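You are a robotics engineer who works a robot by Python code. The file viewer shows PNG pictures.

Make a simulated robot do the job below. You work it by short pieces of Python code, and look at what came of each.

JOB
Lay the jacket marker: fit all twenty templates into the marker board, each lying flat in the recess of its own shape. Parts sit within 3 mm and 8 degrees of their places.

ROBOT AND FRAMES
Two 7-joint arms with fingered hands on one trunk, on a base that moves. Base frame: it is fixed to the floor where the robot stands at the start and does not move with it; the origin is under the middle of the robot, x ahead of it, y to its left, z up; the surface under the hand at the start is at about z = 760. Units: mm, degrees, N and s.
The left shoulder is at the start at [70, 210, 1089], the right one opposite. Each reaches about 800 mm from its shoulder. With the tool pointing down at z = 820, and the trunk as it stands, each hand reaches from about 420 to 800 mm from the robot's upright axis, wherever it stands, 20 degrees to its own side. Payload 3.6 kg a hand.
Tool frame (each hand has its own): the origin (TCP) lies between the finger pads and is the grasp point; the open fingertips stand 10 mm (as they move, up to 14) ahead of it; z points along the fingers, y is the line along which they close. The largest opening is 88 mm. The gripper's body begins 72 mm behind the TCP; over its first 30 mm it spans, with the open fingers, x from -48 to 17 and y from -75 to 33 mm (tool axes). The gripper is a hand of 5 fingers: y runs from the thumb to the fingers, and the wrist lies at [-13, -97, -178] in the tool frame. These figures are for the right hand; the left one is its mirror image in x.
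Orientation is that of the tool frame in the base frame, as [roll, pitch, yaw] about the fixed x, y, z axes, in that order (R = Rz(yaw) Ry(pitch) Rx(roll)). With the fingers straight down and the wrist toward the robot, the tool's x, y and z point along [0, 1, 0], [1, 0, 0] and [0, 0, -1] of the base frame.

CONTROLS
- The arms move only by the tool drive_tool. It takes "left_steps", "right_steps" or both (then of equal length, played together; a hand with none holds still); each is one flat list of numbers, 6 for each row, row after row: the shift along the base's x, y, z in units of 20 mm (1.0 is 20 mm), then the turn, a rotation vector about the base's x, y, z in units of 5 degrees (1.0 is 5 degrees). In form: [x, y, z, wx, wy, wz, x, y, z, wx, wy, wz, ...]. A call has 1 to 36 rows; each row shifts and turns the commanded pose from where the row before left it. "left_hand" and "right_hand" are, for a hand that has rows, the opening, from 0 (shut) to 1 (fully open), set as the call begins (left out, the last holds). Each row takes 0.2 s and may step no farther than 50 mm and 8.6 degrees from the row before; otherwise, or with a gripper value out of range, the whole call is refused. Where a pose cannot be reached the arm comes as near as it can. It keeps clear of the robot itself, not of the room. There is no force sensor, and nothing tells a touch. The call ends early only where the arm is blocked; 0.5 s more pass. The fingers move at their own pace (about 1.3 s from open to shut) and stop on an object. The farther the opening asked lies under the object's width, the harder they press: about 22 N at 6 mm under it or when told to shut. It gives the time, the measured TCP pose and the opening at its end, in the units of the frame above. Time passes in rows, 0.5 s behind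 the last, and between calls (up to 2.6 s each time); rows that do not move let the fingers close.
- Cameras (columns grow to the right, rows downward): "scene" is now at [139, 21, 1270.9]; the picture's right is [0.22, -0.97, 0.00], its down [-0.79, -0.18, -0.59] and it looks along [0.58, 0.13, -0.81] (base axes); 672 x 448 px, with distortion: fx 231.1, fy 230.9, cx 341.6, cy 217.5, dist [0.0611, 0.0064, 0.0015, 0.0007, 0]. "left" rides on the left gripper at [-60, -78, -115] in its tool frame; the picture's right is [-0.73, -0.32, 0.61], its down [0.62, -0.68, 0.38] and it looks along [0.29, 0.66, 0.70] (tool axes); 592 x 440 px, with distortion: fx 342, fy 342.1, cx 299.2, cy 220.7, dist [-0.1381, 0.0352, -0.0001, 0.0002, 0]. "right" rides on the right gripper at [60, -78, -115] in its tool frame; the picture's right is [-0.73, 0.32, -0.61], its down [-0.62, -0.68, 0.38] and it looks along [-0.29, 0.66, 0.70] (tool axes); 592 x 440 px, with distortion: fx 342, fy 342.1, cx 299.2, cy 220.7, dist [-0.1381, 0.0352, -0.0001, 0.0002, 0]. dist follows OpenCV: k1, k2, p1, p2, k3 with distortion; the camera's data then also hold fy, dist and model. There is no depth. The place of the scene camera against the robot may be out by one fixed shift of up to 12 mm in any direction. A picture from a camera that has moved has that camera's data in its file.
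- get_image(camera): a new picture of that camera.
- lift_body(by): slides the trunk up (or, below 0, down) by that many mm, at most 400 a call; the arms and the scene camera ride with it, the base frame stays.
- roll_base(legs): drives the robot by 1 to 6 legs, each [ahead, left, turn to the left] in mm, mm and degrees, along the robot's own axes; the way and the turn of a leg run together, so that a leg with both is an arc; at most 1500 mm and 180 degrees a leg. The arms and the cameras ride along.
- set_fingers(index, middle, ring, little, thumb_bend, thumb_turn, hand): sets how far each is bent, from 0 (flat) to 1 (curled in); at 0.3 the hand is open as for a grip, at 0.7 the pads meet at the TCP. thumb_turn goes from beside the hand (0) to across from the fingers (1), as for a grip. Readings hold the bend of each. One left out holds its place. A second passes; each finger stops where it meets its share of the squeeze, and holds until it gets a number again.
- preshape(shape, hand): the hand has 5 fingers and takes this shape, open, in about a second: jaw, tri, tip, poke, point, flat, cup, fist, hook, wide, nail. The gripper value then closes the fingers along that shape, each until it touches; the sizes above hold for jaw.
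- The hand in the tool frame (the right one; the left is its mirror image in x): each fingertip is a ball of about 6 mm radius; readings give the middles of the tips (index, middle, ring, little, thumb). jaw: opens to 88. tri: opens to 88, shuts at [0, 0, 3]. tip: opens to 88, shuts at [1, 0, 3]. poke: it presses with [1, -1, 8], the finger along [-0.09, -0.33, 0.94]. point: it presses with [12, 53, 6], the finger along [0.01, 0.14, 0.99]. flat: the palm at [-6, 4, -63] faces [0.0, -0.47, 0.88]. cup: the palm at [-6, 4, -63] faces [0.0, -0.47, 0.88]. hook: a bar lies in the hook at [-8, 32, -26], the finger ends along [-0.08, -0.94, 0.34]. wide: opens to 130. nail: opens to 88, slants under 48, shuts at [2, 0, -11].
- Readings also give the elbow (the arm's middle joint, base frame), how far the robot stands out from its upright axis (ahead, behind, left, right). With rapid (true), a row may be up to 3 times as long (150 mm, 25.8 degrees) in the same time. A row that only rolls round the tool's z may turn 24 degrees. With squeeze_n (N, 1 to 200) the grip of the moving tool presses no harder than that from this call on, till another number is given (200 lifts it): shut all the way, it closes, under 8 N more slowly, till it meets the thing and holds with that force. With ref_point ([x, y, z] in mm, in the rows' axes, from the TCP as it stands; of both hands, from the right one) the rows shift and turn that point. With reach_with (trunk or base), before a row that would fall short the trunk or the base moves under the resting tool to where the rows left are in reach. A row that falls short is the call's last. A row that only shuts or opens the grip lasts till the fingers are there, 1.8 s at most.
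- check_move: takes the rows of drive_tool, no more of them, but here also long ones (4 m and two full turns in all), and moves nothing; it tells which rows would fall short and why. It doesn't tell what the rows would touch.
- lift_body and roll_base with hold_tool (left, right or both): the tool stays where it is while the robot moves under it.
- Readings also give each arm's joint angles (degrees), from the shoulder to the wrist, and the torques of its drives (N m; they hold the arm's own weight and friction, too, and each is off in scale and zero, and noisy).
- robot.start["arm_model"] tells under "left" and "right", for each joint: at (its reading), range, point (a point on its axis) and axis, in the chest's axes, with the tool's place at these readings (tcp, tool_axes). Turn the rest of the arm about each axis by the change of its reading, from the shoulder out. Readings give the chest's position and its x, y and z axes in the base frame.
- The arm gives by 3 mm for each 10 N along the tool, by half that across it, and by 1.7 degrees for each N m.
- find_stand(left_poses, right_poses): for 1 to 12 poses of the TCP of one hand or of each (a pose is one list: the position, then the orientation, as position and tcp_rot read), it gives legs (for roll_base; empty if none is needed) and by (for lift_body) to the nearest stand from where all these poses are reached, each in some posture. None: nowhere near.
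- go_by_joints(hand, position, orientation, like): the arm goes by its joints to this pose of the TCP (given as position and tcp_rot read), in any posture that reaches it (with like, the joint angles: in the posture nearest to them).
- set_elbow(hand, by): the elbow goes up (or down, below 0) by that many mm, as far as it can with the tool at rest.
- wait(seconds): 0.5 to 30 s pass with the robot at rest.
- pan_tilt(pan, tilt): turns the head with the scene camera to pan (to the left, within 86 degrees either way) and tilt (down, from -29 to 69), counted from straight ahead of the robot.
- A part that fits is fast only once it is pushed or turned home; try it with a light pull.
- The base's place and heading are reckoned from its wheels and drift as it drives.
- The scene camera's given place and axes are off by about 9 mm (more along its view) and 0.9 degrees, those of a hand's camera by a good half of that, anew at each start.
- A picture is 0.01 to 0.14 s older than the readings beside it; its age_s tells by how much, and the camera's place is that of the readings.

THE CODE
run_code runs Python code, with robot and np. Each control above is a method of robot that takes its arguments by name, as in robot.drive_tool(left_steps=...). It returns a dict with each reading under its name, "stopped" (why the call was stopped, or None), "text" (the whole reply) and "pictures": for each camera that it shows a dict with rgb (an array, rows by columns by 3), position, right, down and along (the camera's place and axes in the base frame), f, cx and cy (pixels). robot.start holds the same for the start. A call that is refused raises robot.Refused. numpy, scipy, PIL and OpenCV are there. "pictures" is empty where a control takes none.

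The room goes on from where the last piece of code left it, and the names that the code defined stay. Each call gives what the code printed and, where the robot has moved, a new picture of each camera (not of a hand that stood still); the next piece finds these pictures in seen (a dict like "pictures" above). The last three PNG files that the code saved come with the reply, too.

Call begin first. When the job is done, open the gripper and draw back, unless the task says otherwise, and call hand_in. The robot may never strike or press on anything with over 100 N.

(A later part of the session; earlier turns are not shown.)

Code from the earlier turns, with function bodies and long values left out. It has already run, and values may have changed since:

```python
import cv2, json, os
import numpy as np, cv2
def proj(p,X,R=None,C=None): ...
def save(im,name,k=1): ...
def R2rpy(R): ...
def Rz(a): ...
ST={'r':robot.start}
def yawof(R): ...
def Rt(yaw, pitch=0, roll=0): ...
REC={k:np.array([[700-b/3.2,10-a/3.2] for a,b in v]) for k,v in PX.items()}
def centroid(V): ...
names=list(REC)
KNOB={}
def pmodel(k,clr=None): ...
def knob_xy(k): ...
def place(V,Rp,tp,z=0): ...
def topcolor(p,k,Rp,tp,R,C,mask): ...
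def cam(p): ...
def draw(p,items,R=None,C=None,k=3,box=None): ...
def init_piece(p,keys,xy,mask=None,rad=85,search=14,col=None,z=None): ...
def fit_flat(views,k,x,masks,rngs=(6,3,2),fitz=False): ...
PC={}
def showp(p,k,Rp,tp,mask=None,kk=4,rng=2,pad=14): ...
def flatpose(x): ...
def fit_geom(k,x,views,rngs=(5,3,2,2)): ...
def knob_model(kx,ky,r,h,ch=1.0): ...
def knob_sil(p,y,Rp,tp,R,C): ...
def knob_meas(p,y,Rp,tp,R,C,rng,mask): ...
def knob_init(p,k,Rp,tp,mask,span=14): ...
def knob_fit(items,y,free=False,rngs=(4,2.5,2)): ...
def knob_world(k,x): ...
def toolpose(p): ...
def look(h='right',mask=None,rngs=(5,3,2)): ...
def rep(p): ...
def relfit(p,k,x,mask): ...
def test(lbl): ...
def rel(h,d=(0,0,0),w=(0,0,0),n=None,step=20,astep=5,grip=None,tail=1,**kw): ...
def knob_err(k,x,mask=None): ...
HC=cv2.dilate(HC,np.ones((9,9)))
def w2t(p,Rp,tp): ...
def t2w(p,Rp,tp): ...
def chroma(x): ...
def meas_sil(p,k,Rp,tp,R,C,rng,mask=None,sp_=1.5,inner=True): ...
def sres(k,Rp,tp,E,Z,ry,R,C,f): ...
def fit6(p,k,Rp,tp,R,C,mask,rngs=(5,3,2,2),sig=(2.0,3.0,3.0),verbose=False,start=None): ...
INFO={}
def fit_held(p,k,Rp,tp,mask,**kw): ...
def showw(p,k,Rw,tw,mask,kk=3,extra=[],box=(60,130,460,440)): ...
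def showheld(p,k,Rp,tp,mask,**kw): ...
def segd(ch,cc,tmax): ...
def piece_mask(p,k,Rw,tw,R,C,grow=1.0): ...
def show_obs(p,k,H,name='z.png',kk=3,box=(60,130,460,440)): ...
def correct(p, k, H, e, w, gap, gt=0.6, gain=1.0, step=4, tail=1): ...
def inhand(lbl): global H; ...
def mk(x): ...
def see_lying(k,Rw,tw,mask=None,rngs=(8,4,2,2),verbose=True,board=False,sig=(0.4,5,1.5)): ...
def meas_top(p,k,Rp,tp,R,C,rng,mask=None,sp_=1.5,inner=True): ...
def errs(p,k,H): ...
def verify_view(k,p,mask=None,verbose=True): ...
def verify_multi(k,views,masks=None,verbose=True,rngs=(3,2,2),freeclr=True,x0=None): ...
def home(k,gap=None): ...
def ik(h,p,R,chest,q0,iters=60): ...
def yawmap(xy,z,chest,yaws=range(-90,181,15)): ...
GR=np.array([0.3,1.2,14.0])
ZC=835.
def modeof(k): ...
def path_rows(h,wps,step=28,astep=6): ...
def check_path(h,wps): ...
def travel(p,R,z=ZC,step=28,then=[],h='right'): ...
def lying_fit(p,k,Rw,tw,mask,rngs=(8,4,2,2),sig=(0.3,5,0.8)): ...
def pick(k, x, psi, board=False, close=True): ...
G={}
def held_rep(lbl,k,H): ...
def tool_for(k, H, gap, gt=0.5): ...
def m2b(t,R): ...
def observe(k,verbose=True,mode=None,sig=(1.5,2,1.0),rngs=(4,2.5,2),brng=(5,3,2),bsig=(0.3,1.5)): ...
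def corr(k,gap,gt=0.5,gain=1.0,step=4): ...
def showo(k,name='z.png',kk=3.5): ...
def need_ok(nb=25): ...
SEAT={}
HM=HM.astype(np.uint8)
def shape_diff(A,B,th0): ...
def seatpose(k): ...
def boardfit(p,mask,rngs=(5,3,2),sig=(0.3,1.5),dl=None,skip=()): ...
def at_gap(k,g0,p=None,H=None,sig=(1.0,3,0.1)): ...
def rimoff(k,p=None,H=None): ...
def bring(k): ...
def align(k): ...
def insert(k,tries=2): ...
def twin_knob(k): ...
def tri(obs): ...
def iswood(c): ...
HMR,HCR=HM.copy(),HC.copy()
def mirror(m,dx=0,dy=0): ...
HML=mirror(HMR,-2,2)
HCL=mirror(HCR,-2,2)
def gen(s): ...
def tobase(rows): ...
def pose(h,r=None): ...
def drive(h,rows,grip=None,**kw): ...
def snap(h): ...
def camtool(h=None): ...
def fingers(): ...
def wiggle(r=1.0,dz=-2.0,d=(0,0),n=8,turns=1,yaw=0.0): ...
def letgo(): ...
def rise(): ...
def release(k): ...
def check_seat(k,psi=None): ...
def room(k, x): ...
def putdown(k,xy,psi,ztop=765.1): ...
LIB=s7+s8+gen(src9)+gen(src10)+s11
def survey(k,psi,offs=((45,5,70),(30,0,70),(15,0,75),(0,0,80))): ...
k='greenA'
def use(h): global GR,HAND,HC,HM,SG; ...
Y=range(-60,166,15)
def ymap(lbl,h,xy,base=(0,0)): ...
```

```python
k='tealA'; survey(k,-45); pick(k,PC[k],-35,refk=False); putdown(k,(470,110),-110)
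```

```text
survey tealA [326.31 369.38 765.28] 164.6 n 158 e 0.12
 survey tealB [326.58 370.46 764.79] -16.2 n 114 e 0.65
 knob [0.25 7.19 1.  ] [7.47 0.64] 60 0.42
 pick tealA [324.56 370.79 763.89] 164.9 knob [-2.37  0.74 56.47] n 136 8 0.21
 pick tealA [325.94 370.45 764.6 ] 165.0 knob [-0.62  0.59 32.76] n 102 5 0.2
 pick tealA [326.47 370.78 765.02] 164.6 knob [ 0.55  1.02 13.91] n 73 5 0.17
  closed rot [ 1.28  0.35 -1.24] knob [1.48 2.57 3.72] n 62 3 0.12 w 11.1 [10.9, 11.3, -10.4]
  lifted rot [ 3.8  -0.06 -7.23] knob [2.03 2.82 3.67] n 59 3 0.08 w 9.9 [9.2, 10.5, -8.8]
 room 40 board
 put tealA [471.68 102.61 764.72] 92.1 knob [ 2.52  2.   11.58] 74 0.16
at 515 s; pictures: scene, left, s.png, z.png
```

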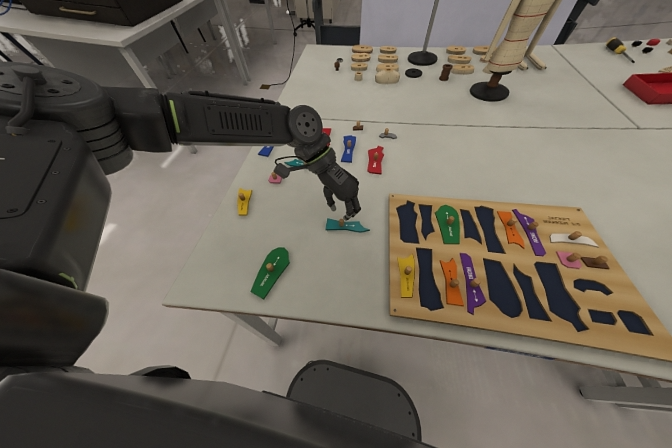

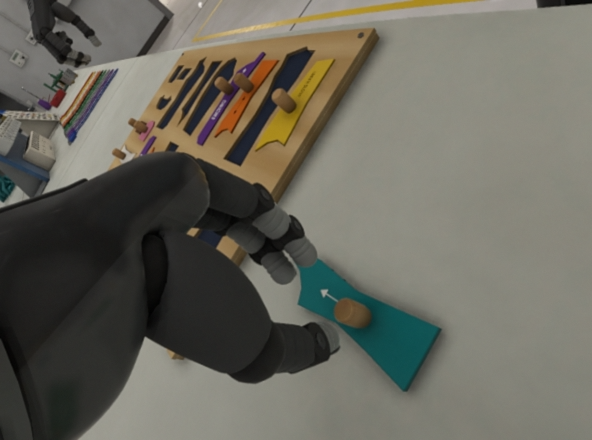

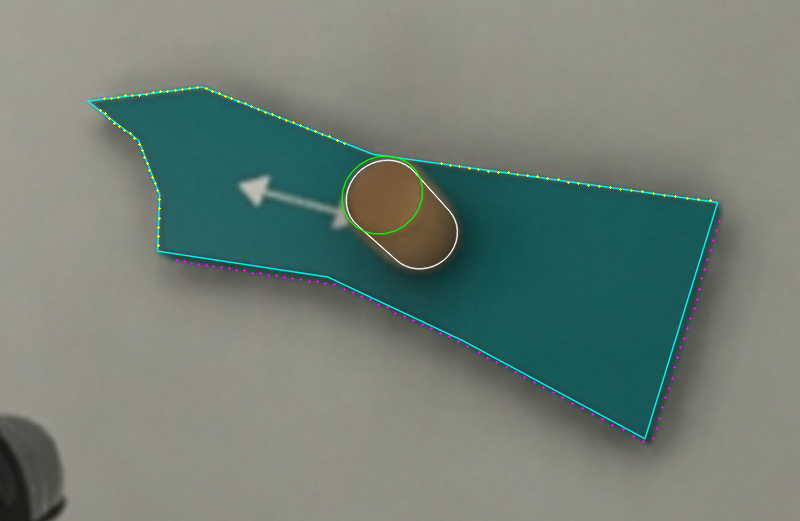

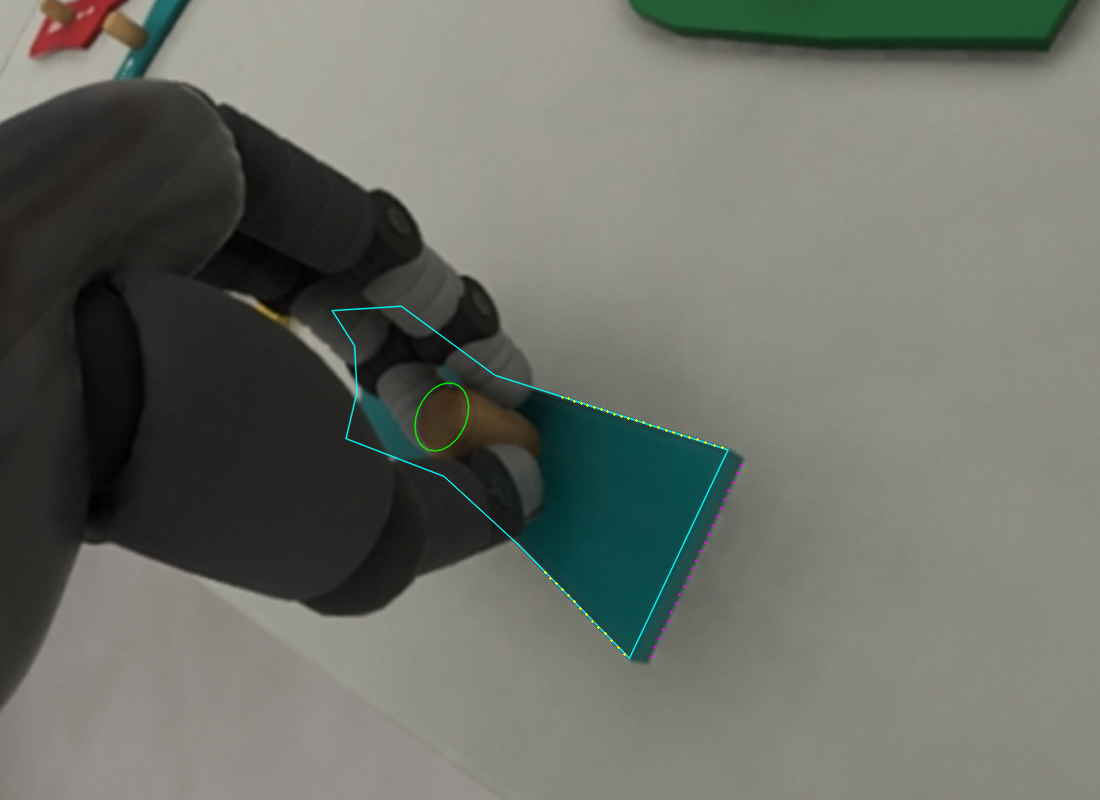

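```python
pick(k,PC[k],-8,refk=False); bring(k); align(k); print(insert(k))
```

```text
pick tealA [470.8  104.02 764.4 ] 91.9 knob [ 0.87  0.79 56.23] n 174 9 0.3
 pick tealA [471.51 102.87 763.68] 91.9 knob [-0.26  1.55 33.05] n 134 10 0.29
 pick tealA [472.05 103.59 763.5 ] 91.8 knob [-0.67  2.06 14.26] n 101 9 0.2
 pick tealA [471.77 102.84 763.22] 91.9 knob [-0.15  1.26 14.29] n 104 9 0.24
  closed rot [0.13 1.05 3.39] knob [-0.2   2.98  4.41] n 116 7 0.2 w 9.3 [10.9, 10.1, -10.2]
  lifted rot [0.66 6.97 3.89] knob [0.1  2.5  4.55] n 116 7 0.17 w 8.1 [10.1, 10.1, -9.5]
 place yaw -95.9
 obs sil err [ 2.28  0.06 20.74] rot [-4.77 -3.65 -0.82] knob [0.69 1.51 4.36] n 135 8 0.38 board 683 0.13 tz 812.2
 obs sil err [0.71 1.01 7.03] rot [-2.3  -1.2  -0.41] knob [0.94 1.34 4.24] n 135 8 0.25 board 629 0.14 tz 798.5
 obs sil err [-0.23  0.83  2.47] rot [-1.77 -2.03  0.61] knob [0.58 1.35 4.21] n 146 8 0.28 board 598 0.13 tz 793.9
 obs sil err [-0.15  0.    2.19] rot [-1.45 -1.63  0.13] knob [0.69 1.22 4.11] n 145 8 0.16 board 595 0.13 tz 793.5
 obs top err [0.11 0.51 1.53] rot [-0.67 -0.62 -0.29] knob [0.87 1.21 3.91] n 92 8 0.14 board 595 0.13 tz 792.7
 obs top err [0.29 0.66 0.03] rot [-0.63 -0.77 -0.03] knob [0.73 1.03 3.74] n 91 8 0.11 board 595 0.13 tz 791.0
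 obs top err [-0.66 -0.08 -3.05] rot [-0.58 -0.8  -0.04] knob [0.73 0.9  3.58] n 92 8 0.11 board 584 0.14 tz 787.7
 rim {8: 0.03, 9: 0.13, 7: 0.09} low [-2.7 -2.3 -2.7 -3.1 -3.4 -3.6 -3.8 -4.1 -3.9 -3.3]
 obs top err [-0.78 -0.24 -3.38] rot [-0.41 -0.76  0.11] knob [0.57 0.75 3.3 ] n 92 8 0.11 board 578 0.13 tz 787.1
 rim {8: 0.01, 9: 0.1, 7: 0.05} low [-3.  -2.7 -3.1 -3.4 -3.8 -3.9 -4.1 -4.3 -4.1 -3.6]
True
at 539 s; pictures: scene, left, z.png
```

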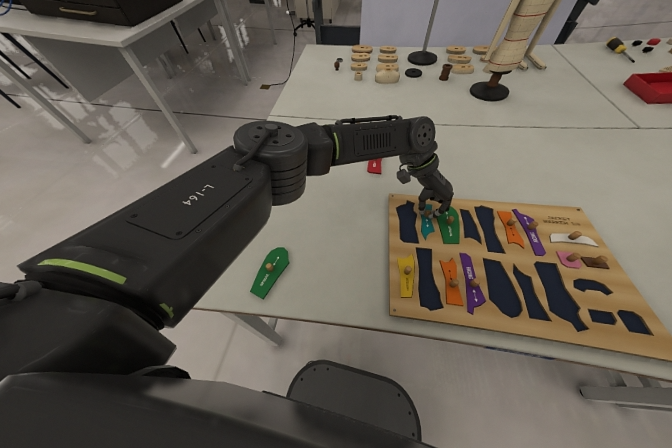

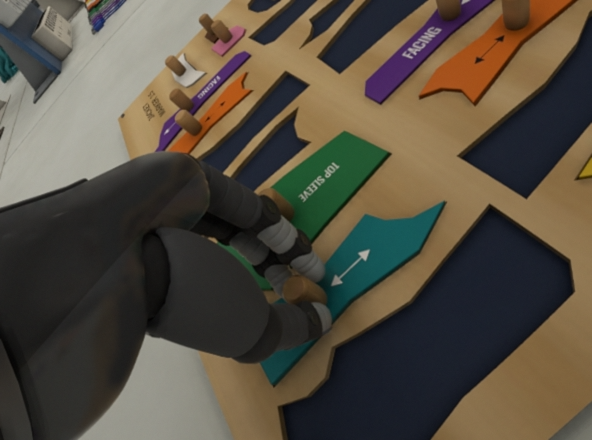

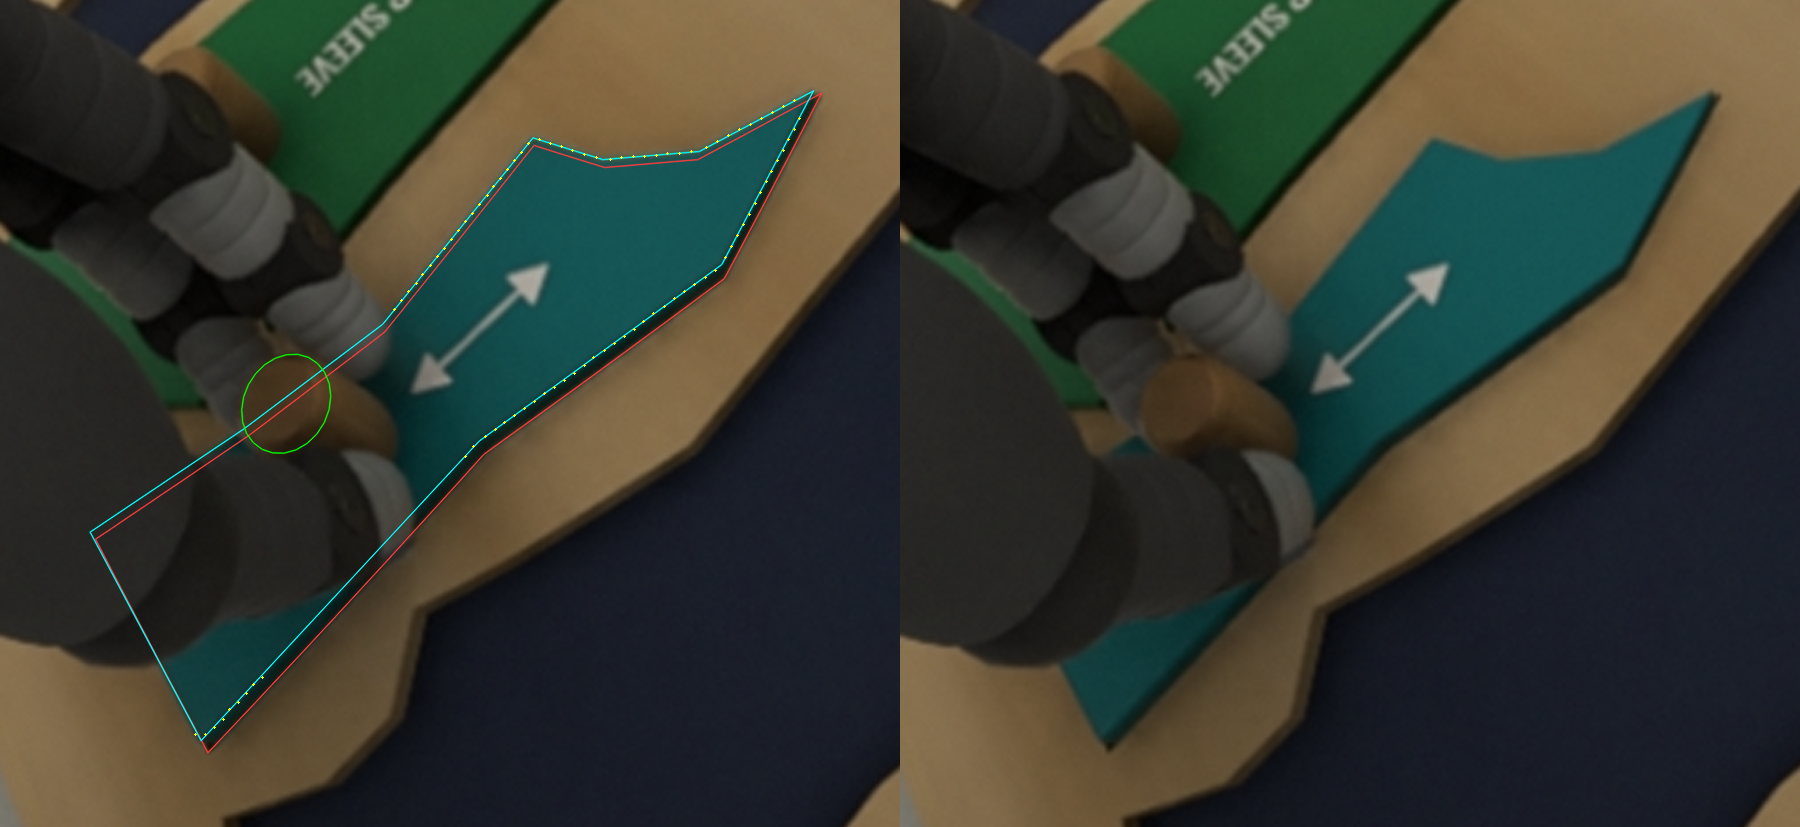

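```python
release(k); check_seat(k)
k='greenB'; survey(k,-100); pick(k,PC[k],-108,refk=False); putdown(k,(520,110),0)
```

```text
seat tealA    dxy -0.64 -0.04 tilt -0.34  0.21 yaw  0.30 top 1.81 (1.5..2.1) clr 0.56 views 2 n 313 e 0.17 sd tilt 0.35 0.17 z 0.11
 board pts [651, 420]
 survey greenA [318.54 238.79 764.92] -8.6 n 145 e 0.69
 survey greenB [318.19 237.45 765.1 ] 165.8 n 247 e 0.22
 knob [ 0.29 -0.07 -0.02] [-0.25  0.21] 60 0.45
  twin says [-0.49 -0.27]
 pick greenB [318.98 236.16 764.35] 165.9 knob [ 0.89  1.01 54.93] n 219 9 0.29
 pick greenB [317.92 237.05 764.79] 165.8 knob [-1.09  0.2  31.92] n 210 9 0.28
 pick greenB [318.67 237.07 765.49] 165.9 knob [-0.75  1.98 13.07] n 123 7 0.28
 pick greenB [318.8  237.62 765.51] 166.0 knob [ 0.38  0.31 13.69] n 137 8 0.3
  closed rot [ 0.81 -0.49  1.34] knob [1.16 1.71 4.06] n 153 7 0.22 w 7.8 [9.8, 9.4, -10.4]
  lifted rot [ 1.67 -4.06 -3.72] knob [1.72 0.56 4.62] n 138 8 0.18 w 7.2 [8.4, 9.6, -12.2]
 room 49 board
 put greenB [519.07 111.76 764.77] -81.3 knob [ 1.51  0.45 13.9 ] 157 0.36
at 571 s; pictures: scene, left, v.png, s.png, z.png
```

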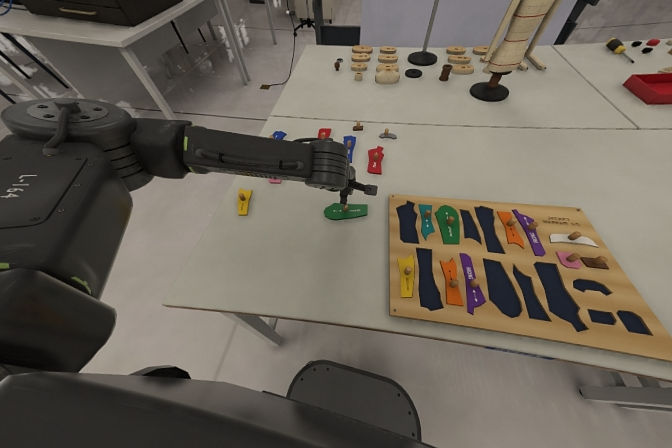

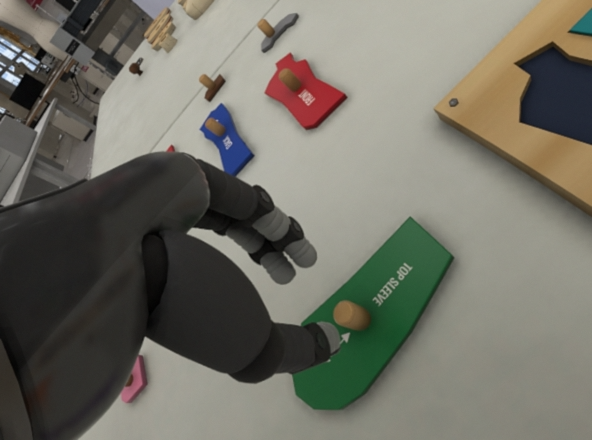

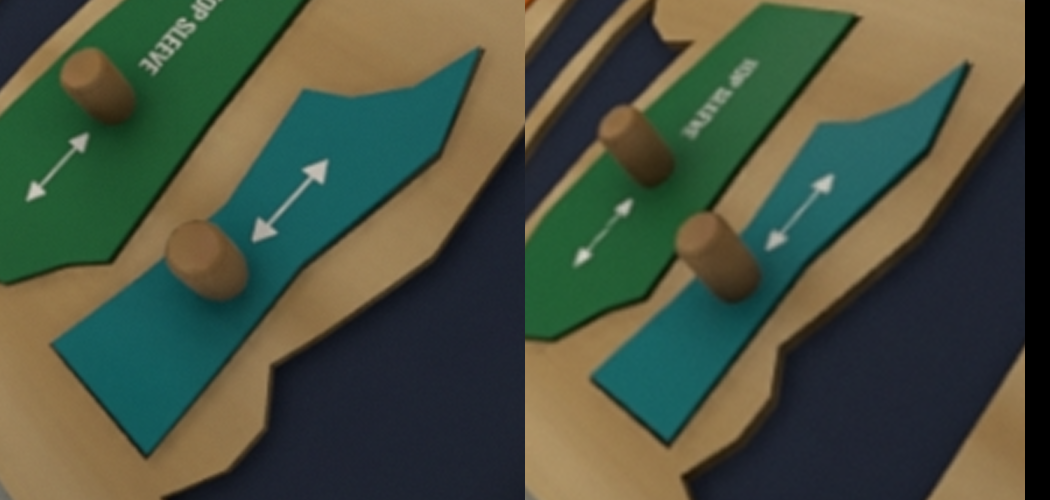

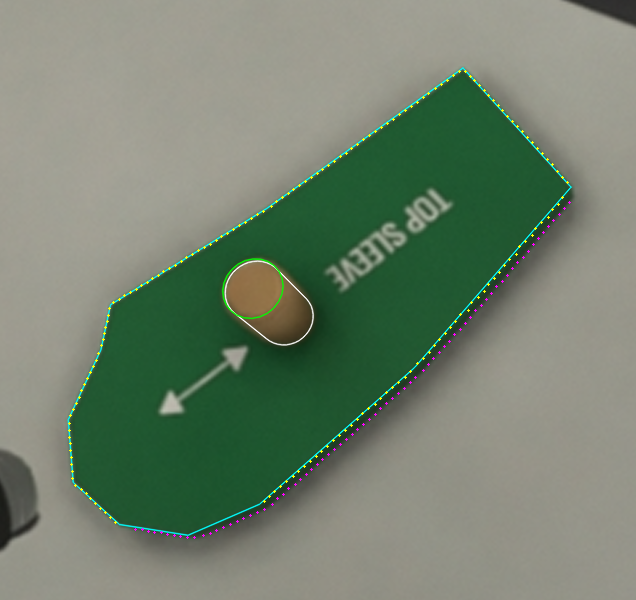

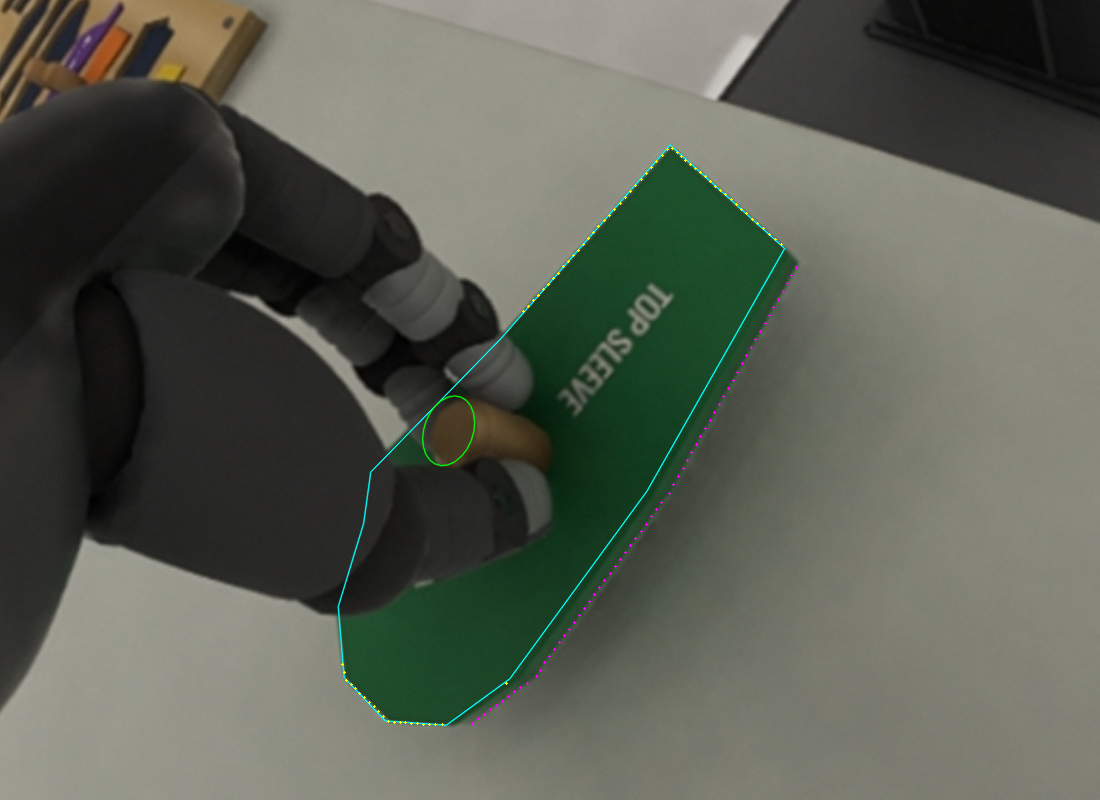

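```python
LIB=LIB.replace("    save(showheld(p,k,*H,HC,mode=modeof(k),kk=2.5","    if INFO['n']<30 or INFO['e']>0.45: save(showheld(p,k,*H,HC,mode=modeof(k),kk=2.0")
LIB=LIB.replace("kk=min(6,900/(b[2]-b[0]),900/(b[3]-b[1]))","kk=min(4,620/(b[2]-b[0]),560/(b[3]-b[1]))")
use_=use; exec(LIB); use=use_; open('lib.py','w').write(LIB)
k='yellowA'; survey(k,-45); pick(k,PC[k],-65,refk=False); putdown(k,(610,115),8); os.replace('s.png','s1.png')
k='tealB'; survey(k,-10); pick(k,PC[k],-10,refk=False); putdown(k,(415,110),-60)
```

```text
survey yellowA [492.36 394.62 763.22] -166.1 n 172 e 0.46
 survey yellowB [493.5  394.71 765.53] 19.0 n 71 e 0.91
 knob [ 0.43 -5.94  0.  ] [-5.31  0.14] 48 0.55
  twin says [-3.9  -0.03]
 pick yellowA [493.61 394.14 762.93] -165.9 knob [ 0.56  1.34 55.88] n 114 5 0.33
 pick yellowA [493.16 395.06 762.95] -165.9 knob [ 0.15 -0.22 32.64] n 102 6 0.3
 pick yellowA [493.21 394.25 763.6 ] -165.8 knob [-0.19  0.47 13.74] n 84 5 0.22
  closed rot [0.78 0.91 1.6 ] knob [-0.43  2.09  3.83] n 79 4 0.2 w 10.8 [10.3, 11.3, -11.7]
  lifted rot [-2.03  2.28  2.75] knob [-0.69  1.62  3.86] n 84 4 0.26 w 9.1 [10.0, 8.3, -12.7]
 room 49 greenB
 put yellowA [607.97 110.04 763.95] -92.8 knob [ 0.02  0.93 16.  ] 87 0.15
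 survey tealA [672.57 279.35 765.61] -99.1 n 154 e 0.65
 survey tealB [671.35 279.31 765.36] 79.7 n 216 e 0.28
 knob [ 0.13 -7.19 -2.04] [-7.58 -1.75] 60 0.44
  twin says [-7.43 -0.96]
 pick tealB [673.38 280.4  764.41] 79.8 knob [-1.19 -0.24 57.48] n 169 7 0.31
 pick tealB [671.55 280.77 763.78] 79.9 knob [ 0.51  0.49 32.17] n 114 8 0.22
 pick tealB [672.27 281.99 763.87] 80.1 knob [ 0.05  1.11 14.36] n 84 7 0.21
  closed rot [1.06 0.6  3.01] knob [-0.6   2.43  4.3 ] n 113 6 0.28 w 10.0 [10.2, 7.3, -9.8]
  lifted rot [ 3.02 -2.35  2.56] knob [0.29 1.65 4.47] n 106 6 0.24 w 9.8 [10.0, 7.7, -10.9]
 room 17 greenB
 put tealB [422.58 115.65 764.61] 29.8 knob [ 0.23  1.14 15.16] 86 0.25
at 615 s; pictures: scene, left, s1.png, s.png
```

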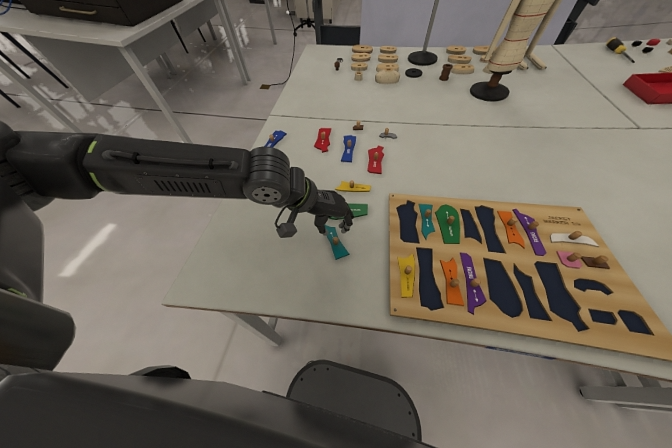

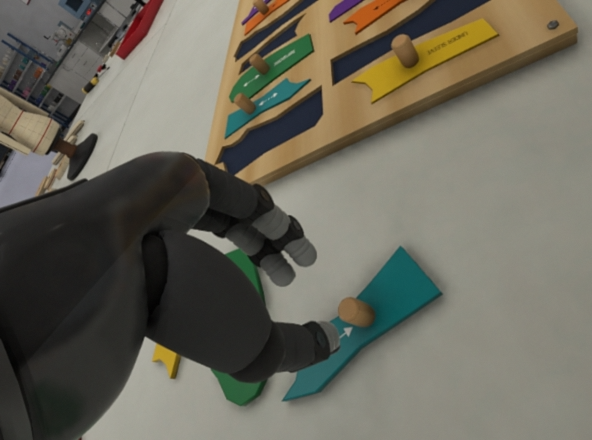

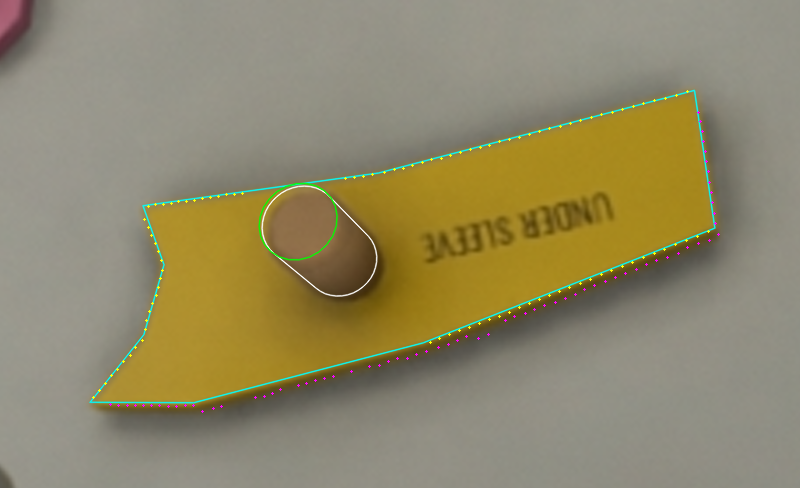

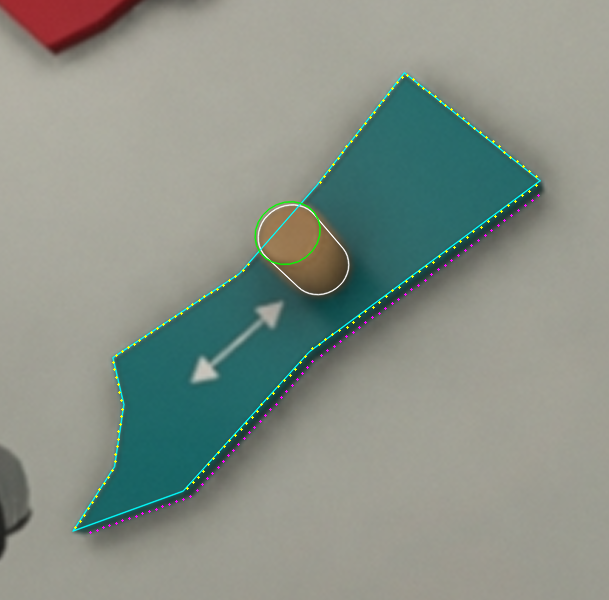

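```python
KNOB['yellowA']=np.array([-4.5,0.0])
k='pinkB'; survey(k,-10); pick(k,PC[k],-15,refk=False); putdown(k,(335,45),-95)
def park(h):
    use(h); s=1 if h=='right' else -1
    b=np.array(ST['r']['robot x, y, heading'])[:2]
    travel([b[0]+430,b[1]-s*500,900],Rt(30*s),z=870)
park('left'); use('right'); os.remove('s.png')
k='tealB'; pick(k,PC[k],75,refk=False); bring(k); align(k); print(insert(k))
```

```text
survey pinkA [593.05 345.34 764.25] -87.5 n 92 e 0.41
 survey pinkB [593.   345.34 764.4 ] 92.5 n 89 e 0.41
 knob [0.48 0.03 0.  ] [ 0.29 -0.27] 60 0.41
  twin says [ 0.1  -0.32]
 pick pinkB [593.48 345.06 764.36] 93.6 knob [-1.52  0.35 58.17] n 70 5 0.37
 pick pinkB [592.95 345.19 764.26] 93.2 knob [ 0.37 -0.23 30.23] n 51 4 0.23
 pick pinkB [593.54 344.21 764.17] 92.7 knob [-0.62  0.96 14.12] n 38 3 0.38
  closed rot [-0.02 -0.17  0.45] knob [-0.27  3.14  4.09] n 39 3 0.32 w 9.7 [12.2, 9.2, -8.0]
  lifted rot [-0.91  3.11 -1.52] knob [-1.27  3.07  4.07] n 45 3 0.21 w 8.0 [12.0, 8.5, -8.3]
 room 41 board
 put pinkB [333.24  46.06 764.19] 14.2 knob [-0.75  2.49 13.98] 39 0.21
 pick tealB [421.67 118.06 766.56] 29.6 knob [ 3.25  1.79 56.89] n 146 7 0.21
 pick tealB [422.16 118.61 765.8 ] 29.4 knob [-0.17  1.06 32.26] n 118 8 0.24
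 pick tealB [421.75 117.79 766.04] 29.5 knob [ 1.27  2.52 13.46] n 82 5 0.16
 pick tealB [421.72 118.01 764.49] 29.3 knob [-0.25  1.65 13.9 ] n 77 6 0.23
  closed rot [ 0.95  0.28 -1.6 ] knob [-0.87  3.81  3.81] n 61 3 0.18 w 9.1 [10.7, 10.6, -8.0]
  lifted rot [ 4.92  2.3  -1.82] knob [-0.47  3.71  3.72] n 64 3 0.1 w 9.8 [10.1, 10.6, -9.2]
 place yaw 43.8
 obs sil err [ 0.59 -1.73 21.92] rot [-0.69 -1.09  3.24] knob [-0.82  3.3   3.98] n 58 3 0.4 board 559 0.1 tz 812.9
 obs sil err [-0.27  1.34  6.32] rot [-1.12 -0.03 -0.83] knob [-0.24  2.98  4.02] n 64 3 0.41 board 561 0.12 tz 797.3
 obs sil err [-0.31 -0.24  2.39] rot [-0.66 -0.81 -0.41] knob [-0.16  2.72  3.84] n 83 3 0.22 board 543 0.13 tz 793.2
 obs top err [-0.28  0.34  0.73] rot [0.22 0.7  0.35] knob [-0.01  2.45  3.83] n 48 3 0.14 board 542 0.14 tz 791.6
 obs top err [ 0.05 -0.37 -0.74] rot [0.97 0.3  0.61] knob [-0.19  2.55  3.95] n 50 3 0.18 board 541 0.12 tz 790.2
 obs top err [-0.2   0.48 -2.66] rot [ 0.22 -0.16 -0.26] knob [-0.11  2.64  4.16] n 47 3 0.14 board 527 0.13 tz 788.5
 rim {0: 0.03} low [-2.7 -2.8 -2.7 -2.7 -2.6 -2.5 -2.5 -2.4 -2.4 -2.6]
 obs top err [-0.49  0.49 -4.09] rot [0.29 0.19 0.17] knob [-0.19  2.61  4.08] n 45 3 0.11 board 524 0.13 tz 787.0
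 rim {0: 0.02} low [-3.9 -4.1 -4.1 -4.2 -4.3 -4.3 -4.2 -4.3 -4.1 -4.1]
True
at 671 s; pictures: scene, right, left, z.png
```

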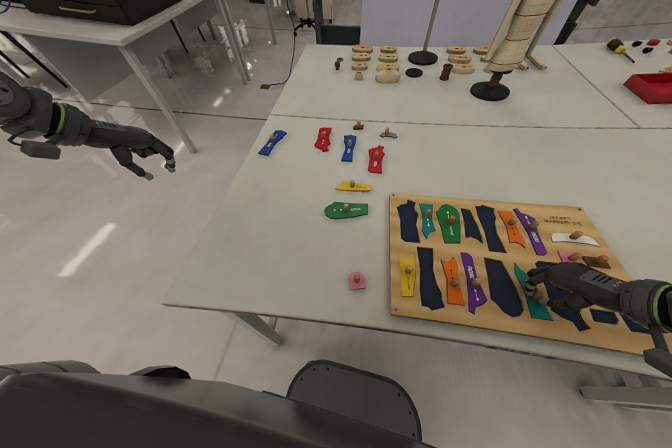

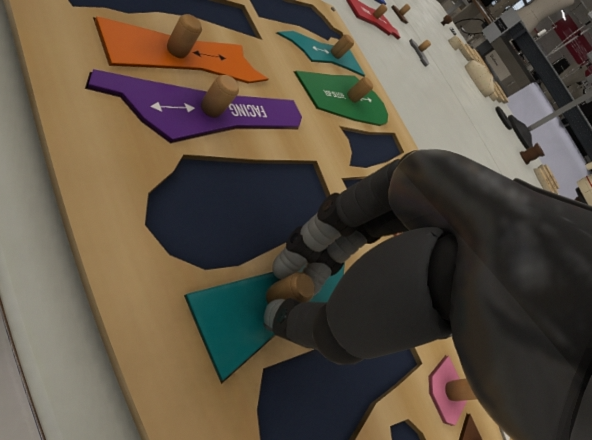

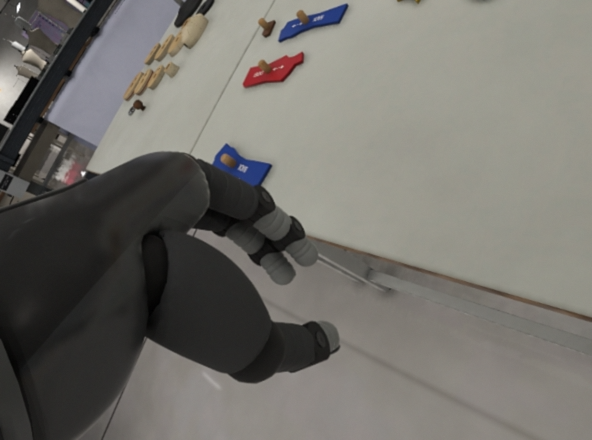

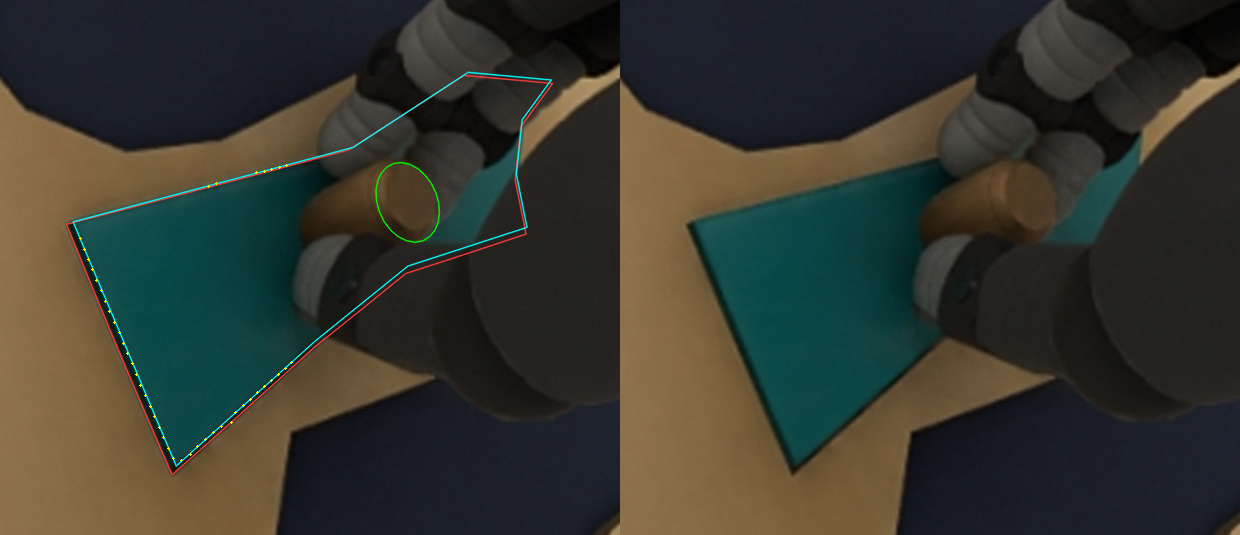

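```python
import io, contextlib
def seat_ok(k):
    x,Z=SEAT[k]; return Z.max()<3.2 and Z.min()>0.5 and np.hypot(x[3],x[4])<1.3
def quiet(f,keep=3):
    b=io.StringIO()
    try:
        with contextlib.redirect_stdout(b): r=f()
    except Exception:
        print(b.getvalue()); raise
    L=b.getvalue().splitlines(); G['log']=L
    print('\n'.join(L[-keep:] if r is not False else L)); return r
def finish(k):
    release(k); check_seat(k)
    if not seat_ok(k): raise RuntimeError('not seated')
    if os.path.exists('z.png'): os.remove('z.png')
    os.replace('v.png','v_%s.png'%k)
def job(k,psi,**kw):
    quiet(lambda:pick(k,PC[k],psi,refk=False,**kw),2)
    ok=quiet(lambda:(bring(k),align(k),insert(k))[-1] and True or False,2)
    if not ok: raise RuntimeError('insert doubtful')
    finish(k)
finish('tealB')
job('pinkB',60)
```

```text
seat tealB    dxy -0.20  0.46 tilt  0.14  0.31 yaw  0.09 top 1.81 (1.5..2.1) clr 0.49 views 2 n 292 e 0.23 sd tilt 0.42 0.14 z 0.12
 board pts [690, 477]

Traceback (most recent call last):
  File "code80", line 24, in <module>
    job('pinkB',60)
    ~~~^^^^^^^^^^^^
  File "code80", line 19, in job
    quiet(lambda:pick(k,PC[k],psi,refk=False,**kw),2)
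    ~~~~~^^^^^^^^^^^^^^^^^^^^^^^^^^^^^^^^^^^^^^^^^^^^
  File "code80", line 8, in quiet
    with contextlib.redirect_stdout(b): r=f()
                                          ~^^
  File "code80", line 19, in <lambda>
    quiet(lambda:pick(k,PC[k],psi,refk=False,**kw),2)
                 ~~~~^^^^^^^^^^^^^^^^^^^^^^^^^^^^^
RuntimeError: no way: right hand would fall short: row 4, 5 (row 4: joint 4 at its end (1 is at the shoulder); short by 58.0 mm and 3.0 degrees; another posture of the arm reaches the last pose; with reach_with the robot looks for a place from which the rows are in reach)
at 677 s; pictures: scene, right, v_tealB.png
```

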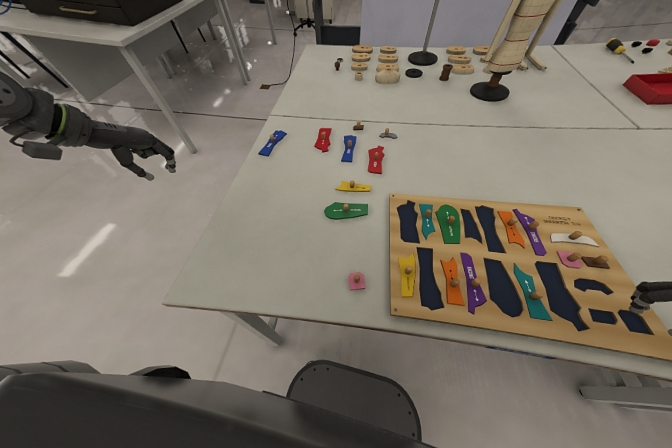

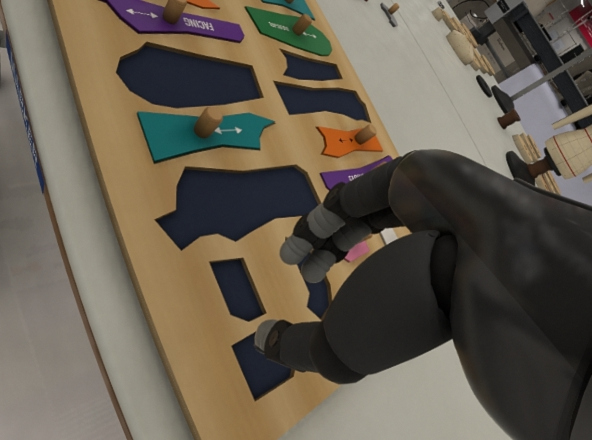

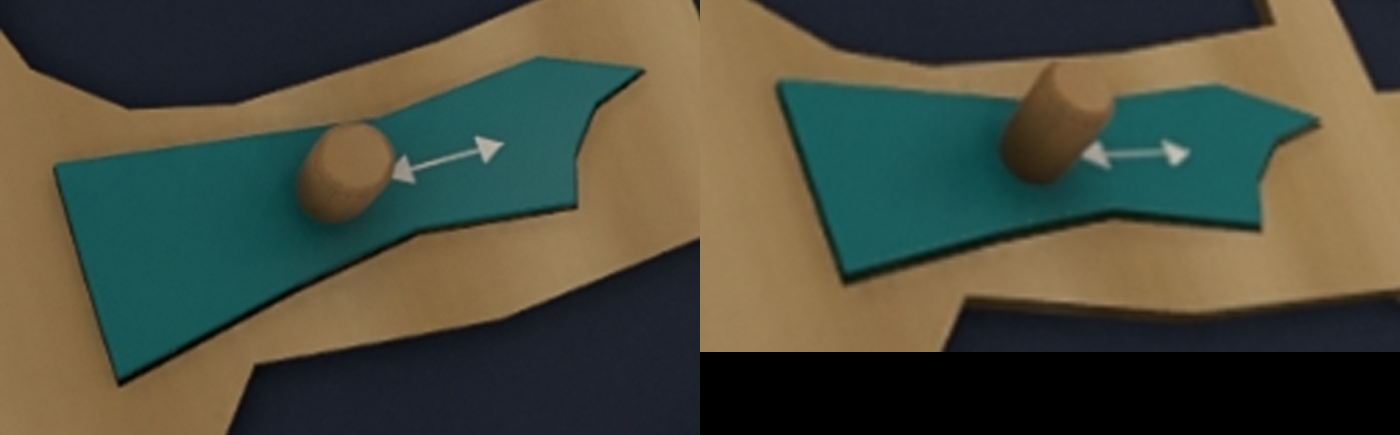

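```python
def travel(p,R,z=ZC,step=28,then=[],h=None):
    h=h or HAND; p0,R0=pose(h); p=np.asarray(p,float); a0,a1=yawof(R0),yawof(R); zz=max(z,p[2]); s=1 if h=='right' else -1
    bx=ST['r']['robot x, y, heading']; first=None
    mid=(p0[:2]+p[:2])/2
    vias=[[]] if abs(a1-a0)<150 else [[(np.r_[mid,zz],Rt((a0+a1)/2))]]
    for dx in (470,540):
        vias+=[[(np.r_[bx[0]+dx,mid[1],zz],Rt((a0+a1)/2))],[(np.r_[bx[0]+dx,p0[1],zz],Rt(0.5*a0+s*25)),(np.r_[bx[0]+dx,p[1],zz],Rt(0.5*a1+s*25))]]
    for v in vias:
        wps=[(np.r_[p0[:2],z],R0)] if p0[2]<z-8 else []
        wps+=v+[(np.r_[p[:2],zz],R)]
        if p[2]<z-1: wps.append((p,R))
        t=check_path(h,wps+list(then)); first=first or t
        if t.startswith('every row'): return drive(h,path_rows(h,wps,step)+[[0]*6])
    raise RuntimeError('no way: '+first[:400])
job('pinkB',60)
```

```text
closed rot [-0.18 -0.05 -5.19] knob [0.46 3.21 4.28] n 39 3 0.24 w 8.7 [10.2, 9.8, -10.5]
  lifted rot [ 0.46  0.36 -3.9 ] knob [0.27 3.48 4.21] n 37 3 0.13 w 10.2 [10.8, 9.8, -9.8]
 obs top err [-0.15  0.77 -4.1 ] rot [ 1.26 -1.08  1.1 ] knob [0.52 1.41 3.62] n 38 3 0.22 board 508 0.1 tz 786.7
 rim {0: 0.12} low [-4.2 -4.8 -4.2 -3.9 -3.5 -3.5]
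seat pinkB    dxy -0.59  0.37 tilt  0.65  0.50 yaw  0.06 top 2.04 (1.7..2.4) clr 0.60 views 2 n 138 e 0.27 sd tilt 0.61 0.52 z 0.23
 board pts [569, 203]
at 714 s; pictures: scene, right, v_pinkB.png
```

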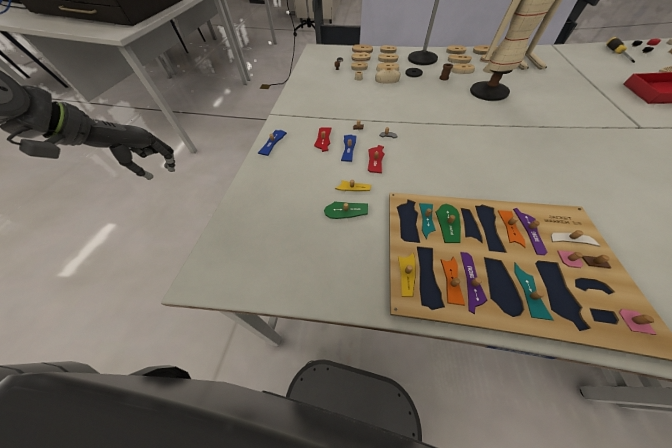

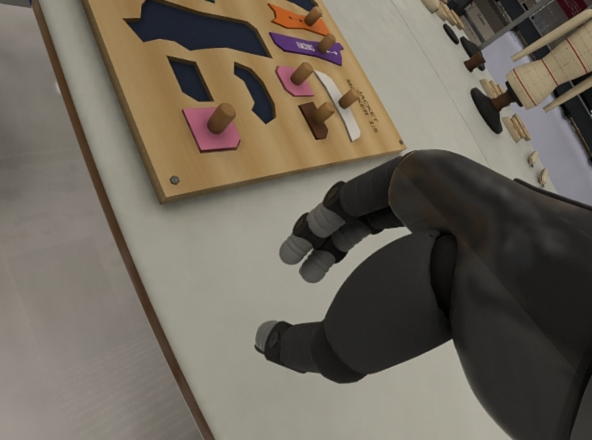

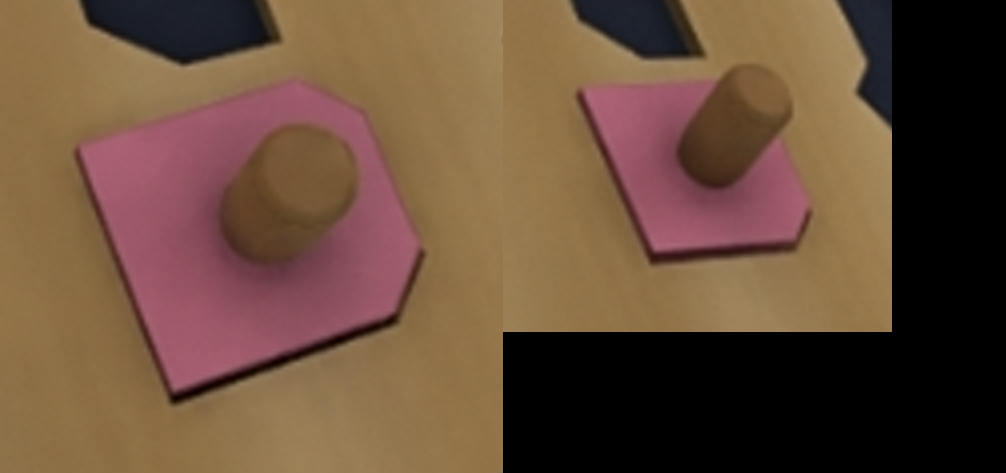

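```python
job('greenB',3); job('yellowA',-3)
```

```text
closed rot [1.37 0.87 0.89] knob [0.47 4.82 4.46] n 146 9 0.32 w 10.8 [11.0, 10.8, -7.3]
  lifted rot [ 2.53 -1.71 -0.28] knob [0.19 4.67 4.49] n 120 9 0.18 w 8.9 [11.0, 10.8, -8.8]
 place yaw 84.4
 obs sil err [-0.47  0.72 22.36] rot [-0.12 -0.01 -2.73] knob [1.06 4.07 4.7 ] n 155 9 0.28 board 411 0.09 tz 814.1
 obs sil err [-0.21 -0.42  6.97] rot [-0.91  2.03  0.64] knob [0.83 3.93 4.68] n 124 9 0.48 board 346 0.09 tz 798.7
 obs sil err [1.57 0.41 2.11] rot [-0.59 -5.25 -1.2 ] knob [1.37 4.6  4.87] n 108 9 0.67 board 345 0.09 tz 793.9

Traceback (most recent call last):
  File "code82", line 1, in <module>
    job('greenB',3); job('yellowA',-3)
    ~~~^^^^^^^^^^^^
  File "code80", line 20, in job
    ok=quiet(lambda:(bring(k),align(k),insert(k))[-1] and True or False,2)
  File "code80", line 8, in quiet
    with contextlib.redirect_stdout(b): r=f()
                                          ~^^
  File "code80", line 20, in <lambda>
    ok=quiet(lambda:(bring(k),align(k),insert(k))[-1] and True or False,2)
                              ~~~~~^^^
RuntimeError: poor observation
at 735 s; pictures: scene, right, z.png
```

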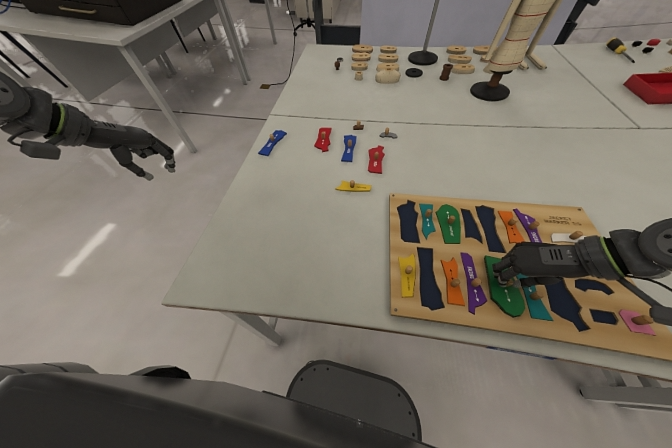

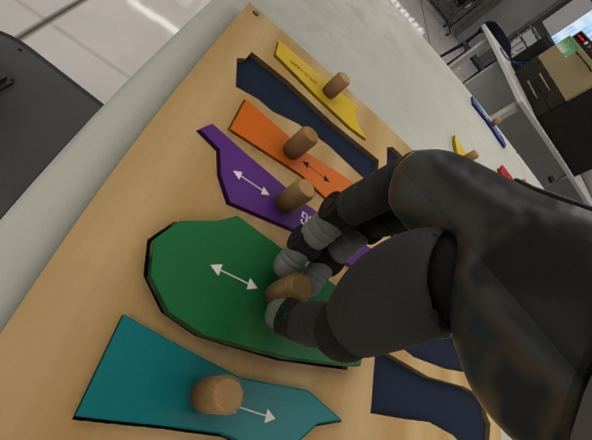

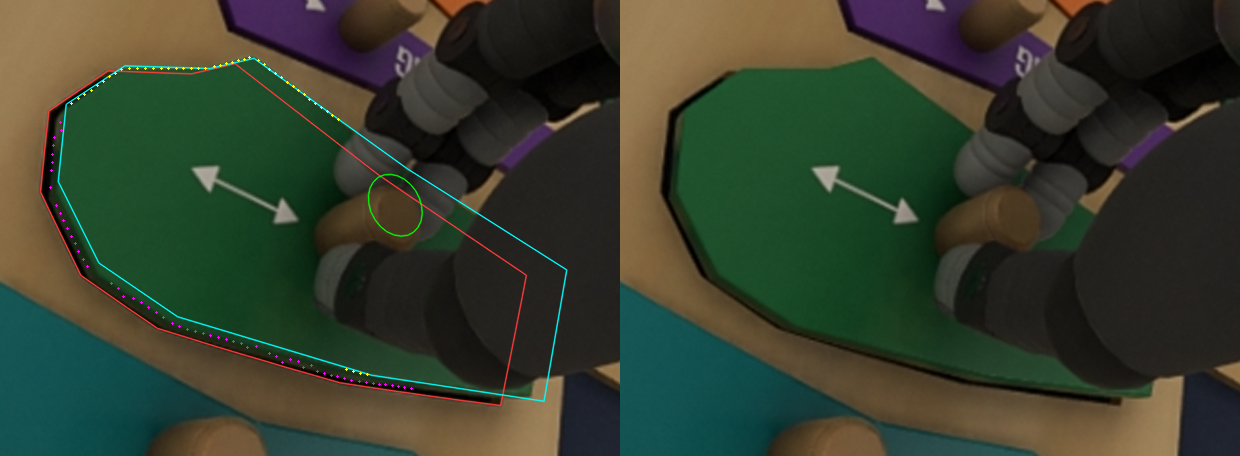

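```python
def observe(k,verbose=True,mode=None,sig=(1.5,2,1.0),rngs=(4,2.5,2),brng=(5,3,2),bsig=(0.3,1.5)):
    H0_=G['H']; p=snap(HAND); Rc,Cc=camtool(); res=[]
    for m,rg in ([(mode,rngs)] if mode else [(modeof(k),rngs),('top',rngs)])+[('top',(7,5,3,2,2))]:
        if res and m=='top' and rg!=rngs and min(r[3]['e'] for r in res)<0.25: break
        H=fit_held(p,k,*H0_,HC,rngs=rg,mode=m,sig=sig); I=dict(INFO)
        res.append(((I['e']+0.1)*(1+20/max(I['n'],1))*(1+1.5/max(I['ne'],.1)),m,H,I))
    _,mode,H,I=min(res,key=lambda r:r[0])
    boardfit(p,HC|cv2.dilate(piece_mask(p,k,*H,Rc,Cc),np.ones((7,7))),rngs=brng,sig=bsig)
    e,w=errs(p,k,H); G.update(p=p,H=H,e=e,w=w,I=I,mode=mode)
    if verbose: print(' obs',mode,'err',e,'rot',w,'knob',H[0]@np.r_[knob_xy(k),10]+H[1],'n',I['n'],I['ne'],round(I['e'],2),'board',p['n'],round(p['e'],2),'tz',round(toolpose(p)[0][2],1))
    return e,w
k='greenB'
observe(k,mode='top',sig=(4,2,0.4),rngs=(6,4,2.5,2)); observe(k,mode='top',sig=(3,2,0.4)); showo(k)
```

```text
obs top err [1.18 0.33 1.89] rot [ 1.33 -2.48  1.37] knob [0.95 3.98 5.02] n 97 8 0.23 board 344 0.1 tz 793.9
 obs top err [1.16 0.4  1.73] rot [ 1.39 -2.23  1.49] knob [0.91 4.04 5.18] n 98 9 0.24 board 345 0.1 tz 793.9
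at 735 s; pictures: z.png
```

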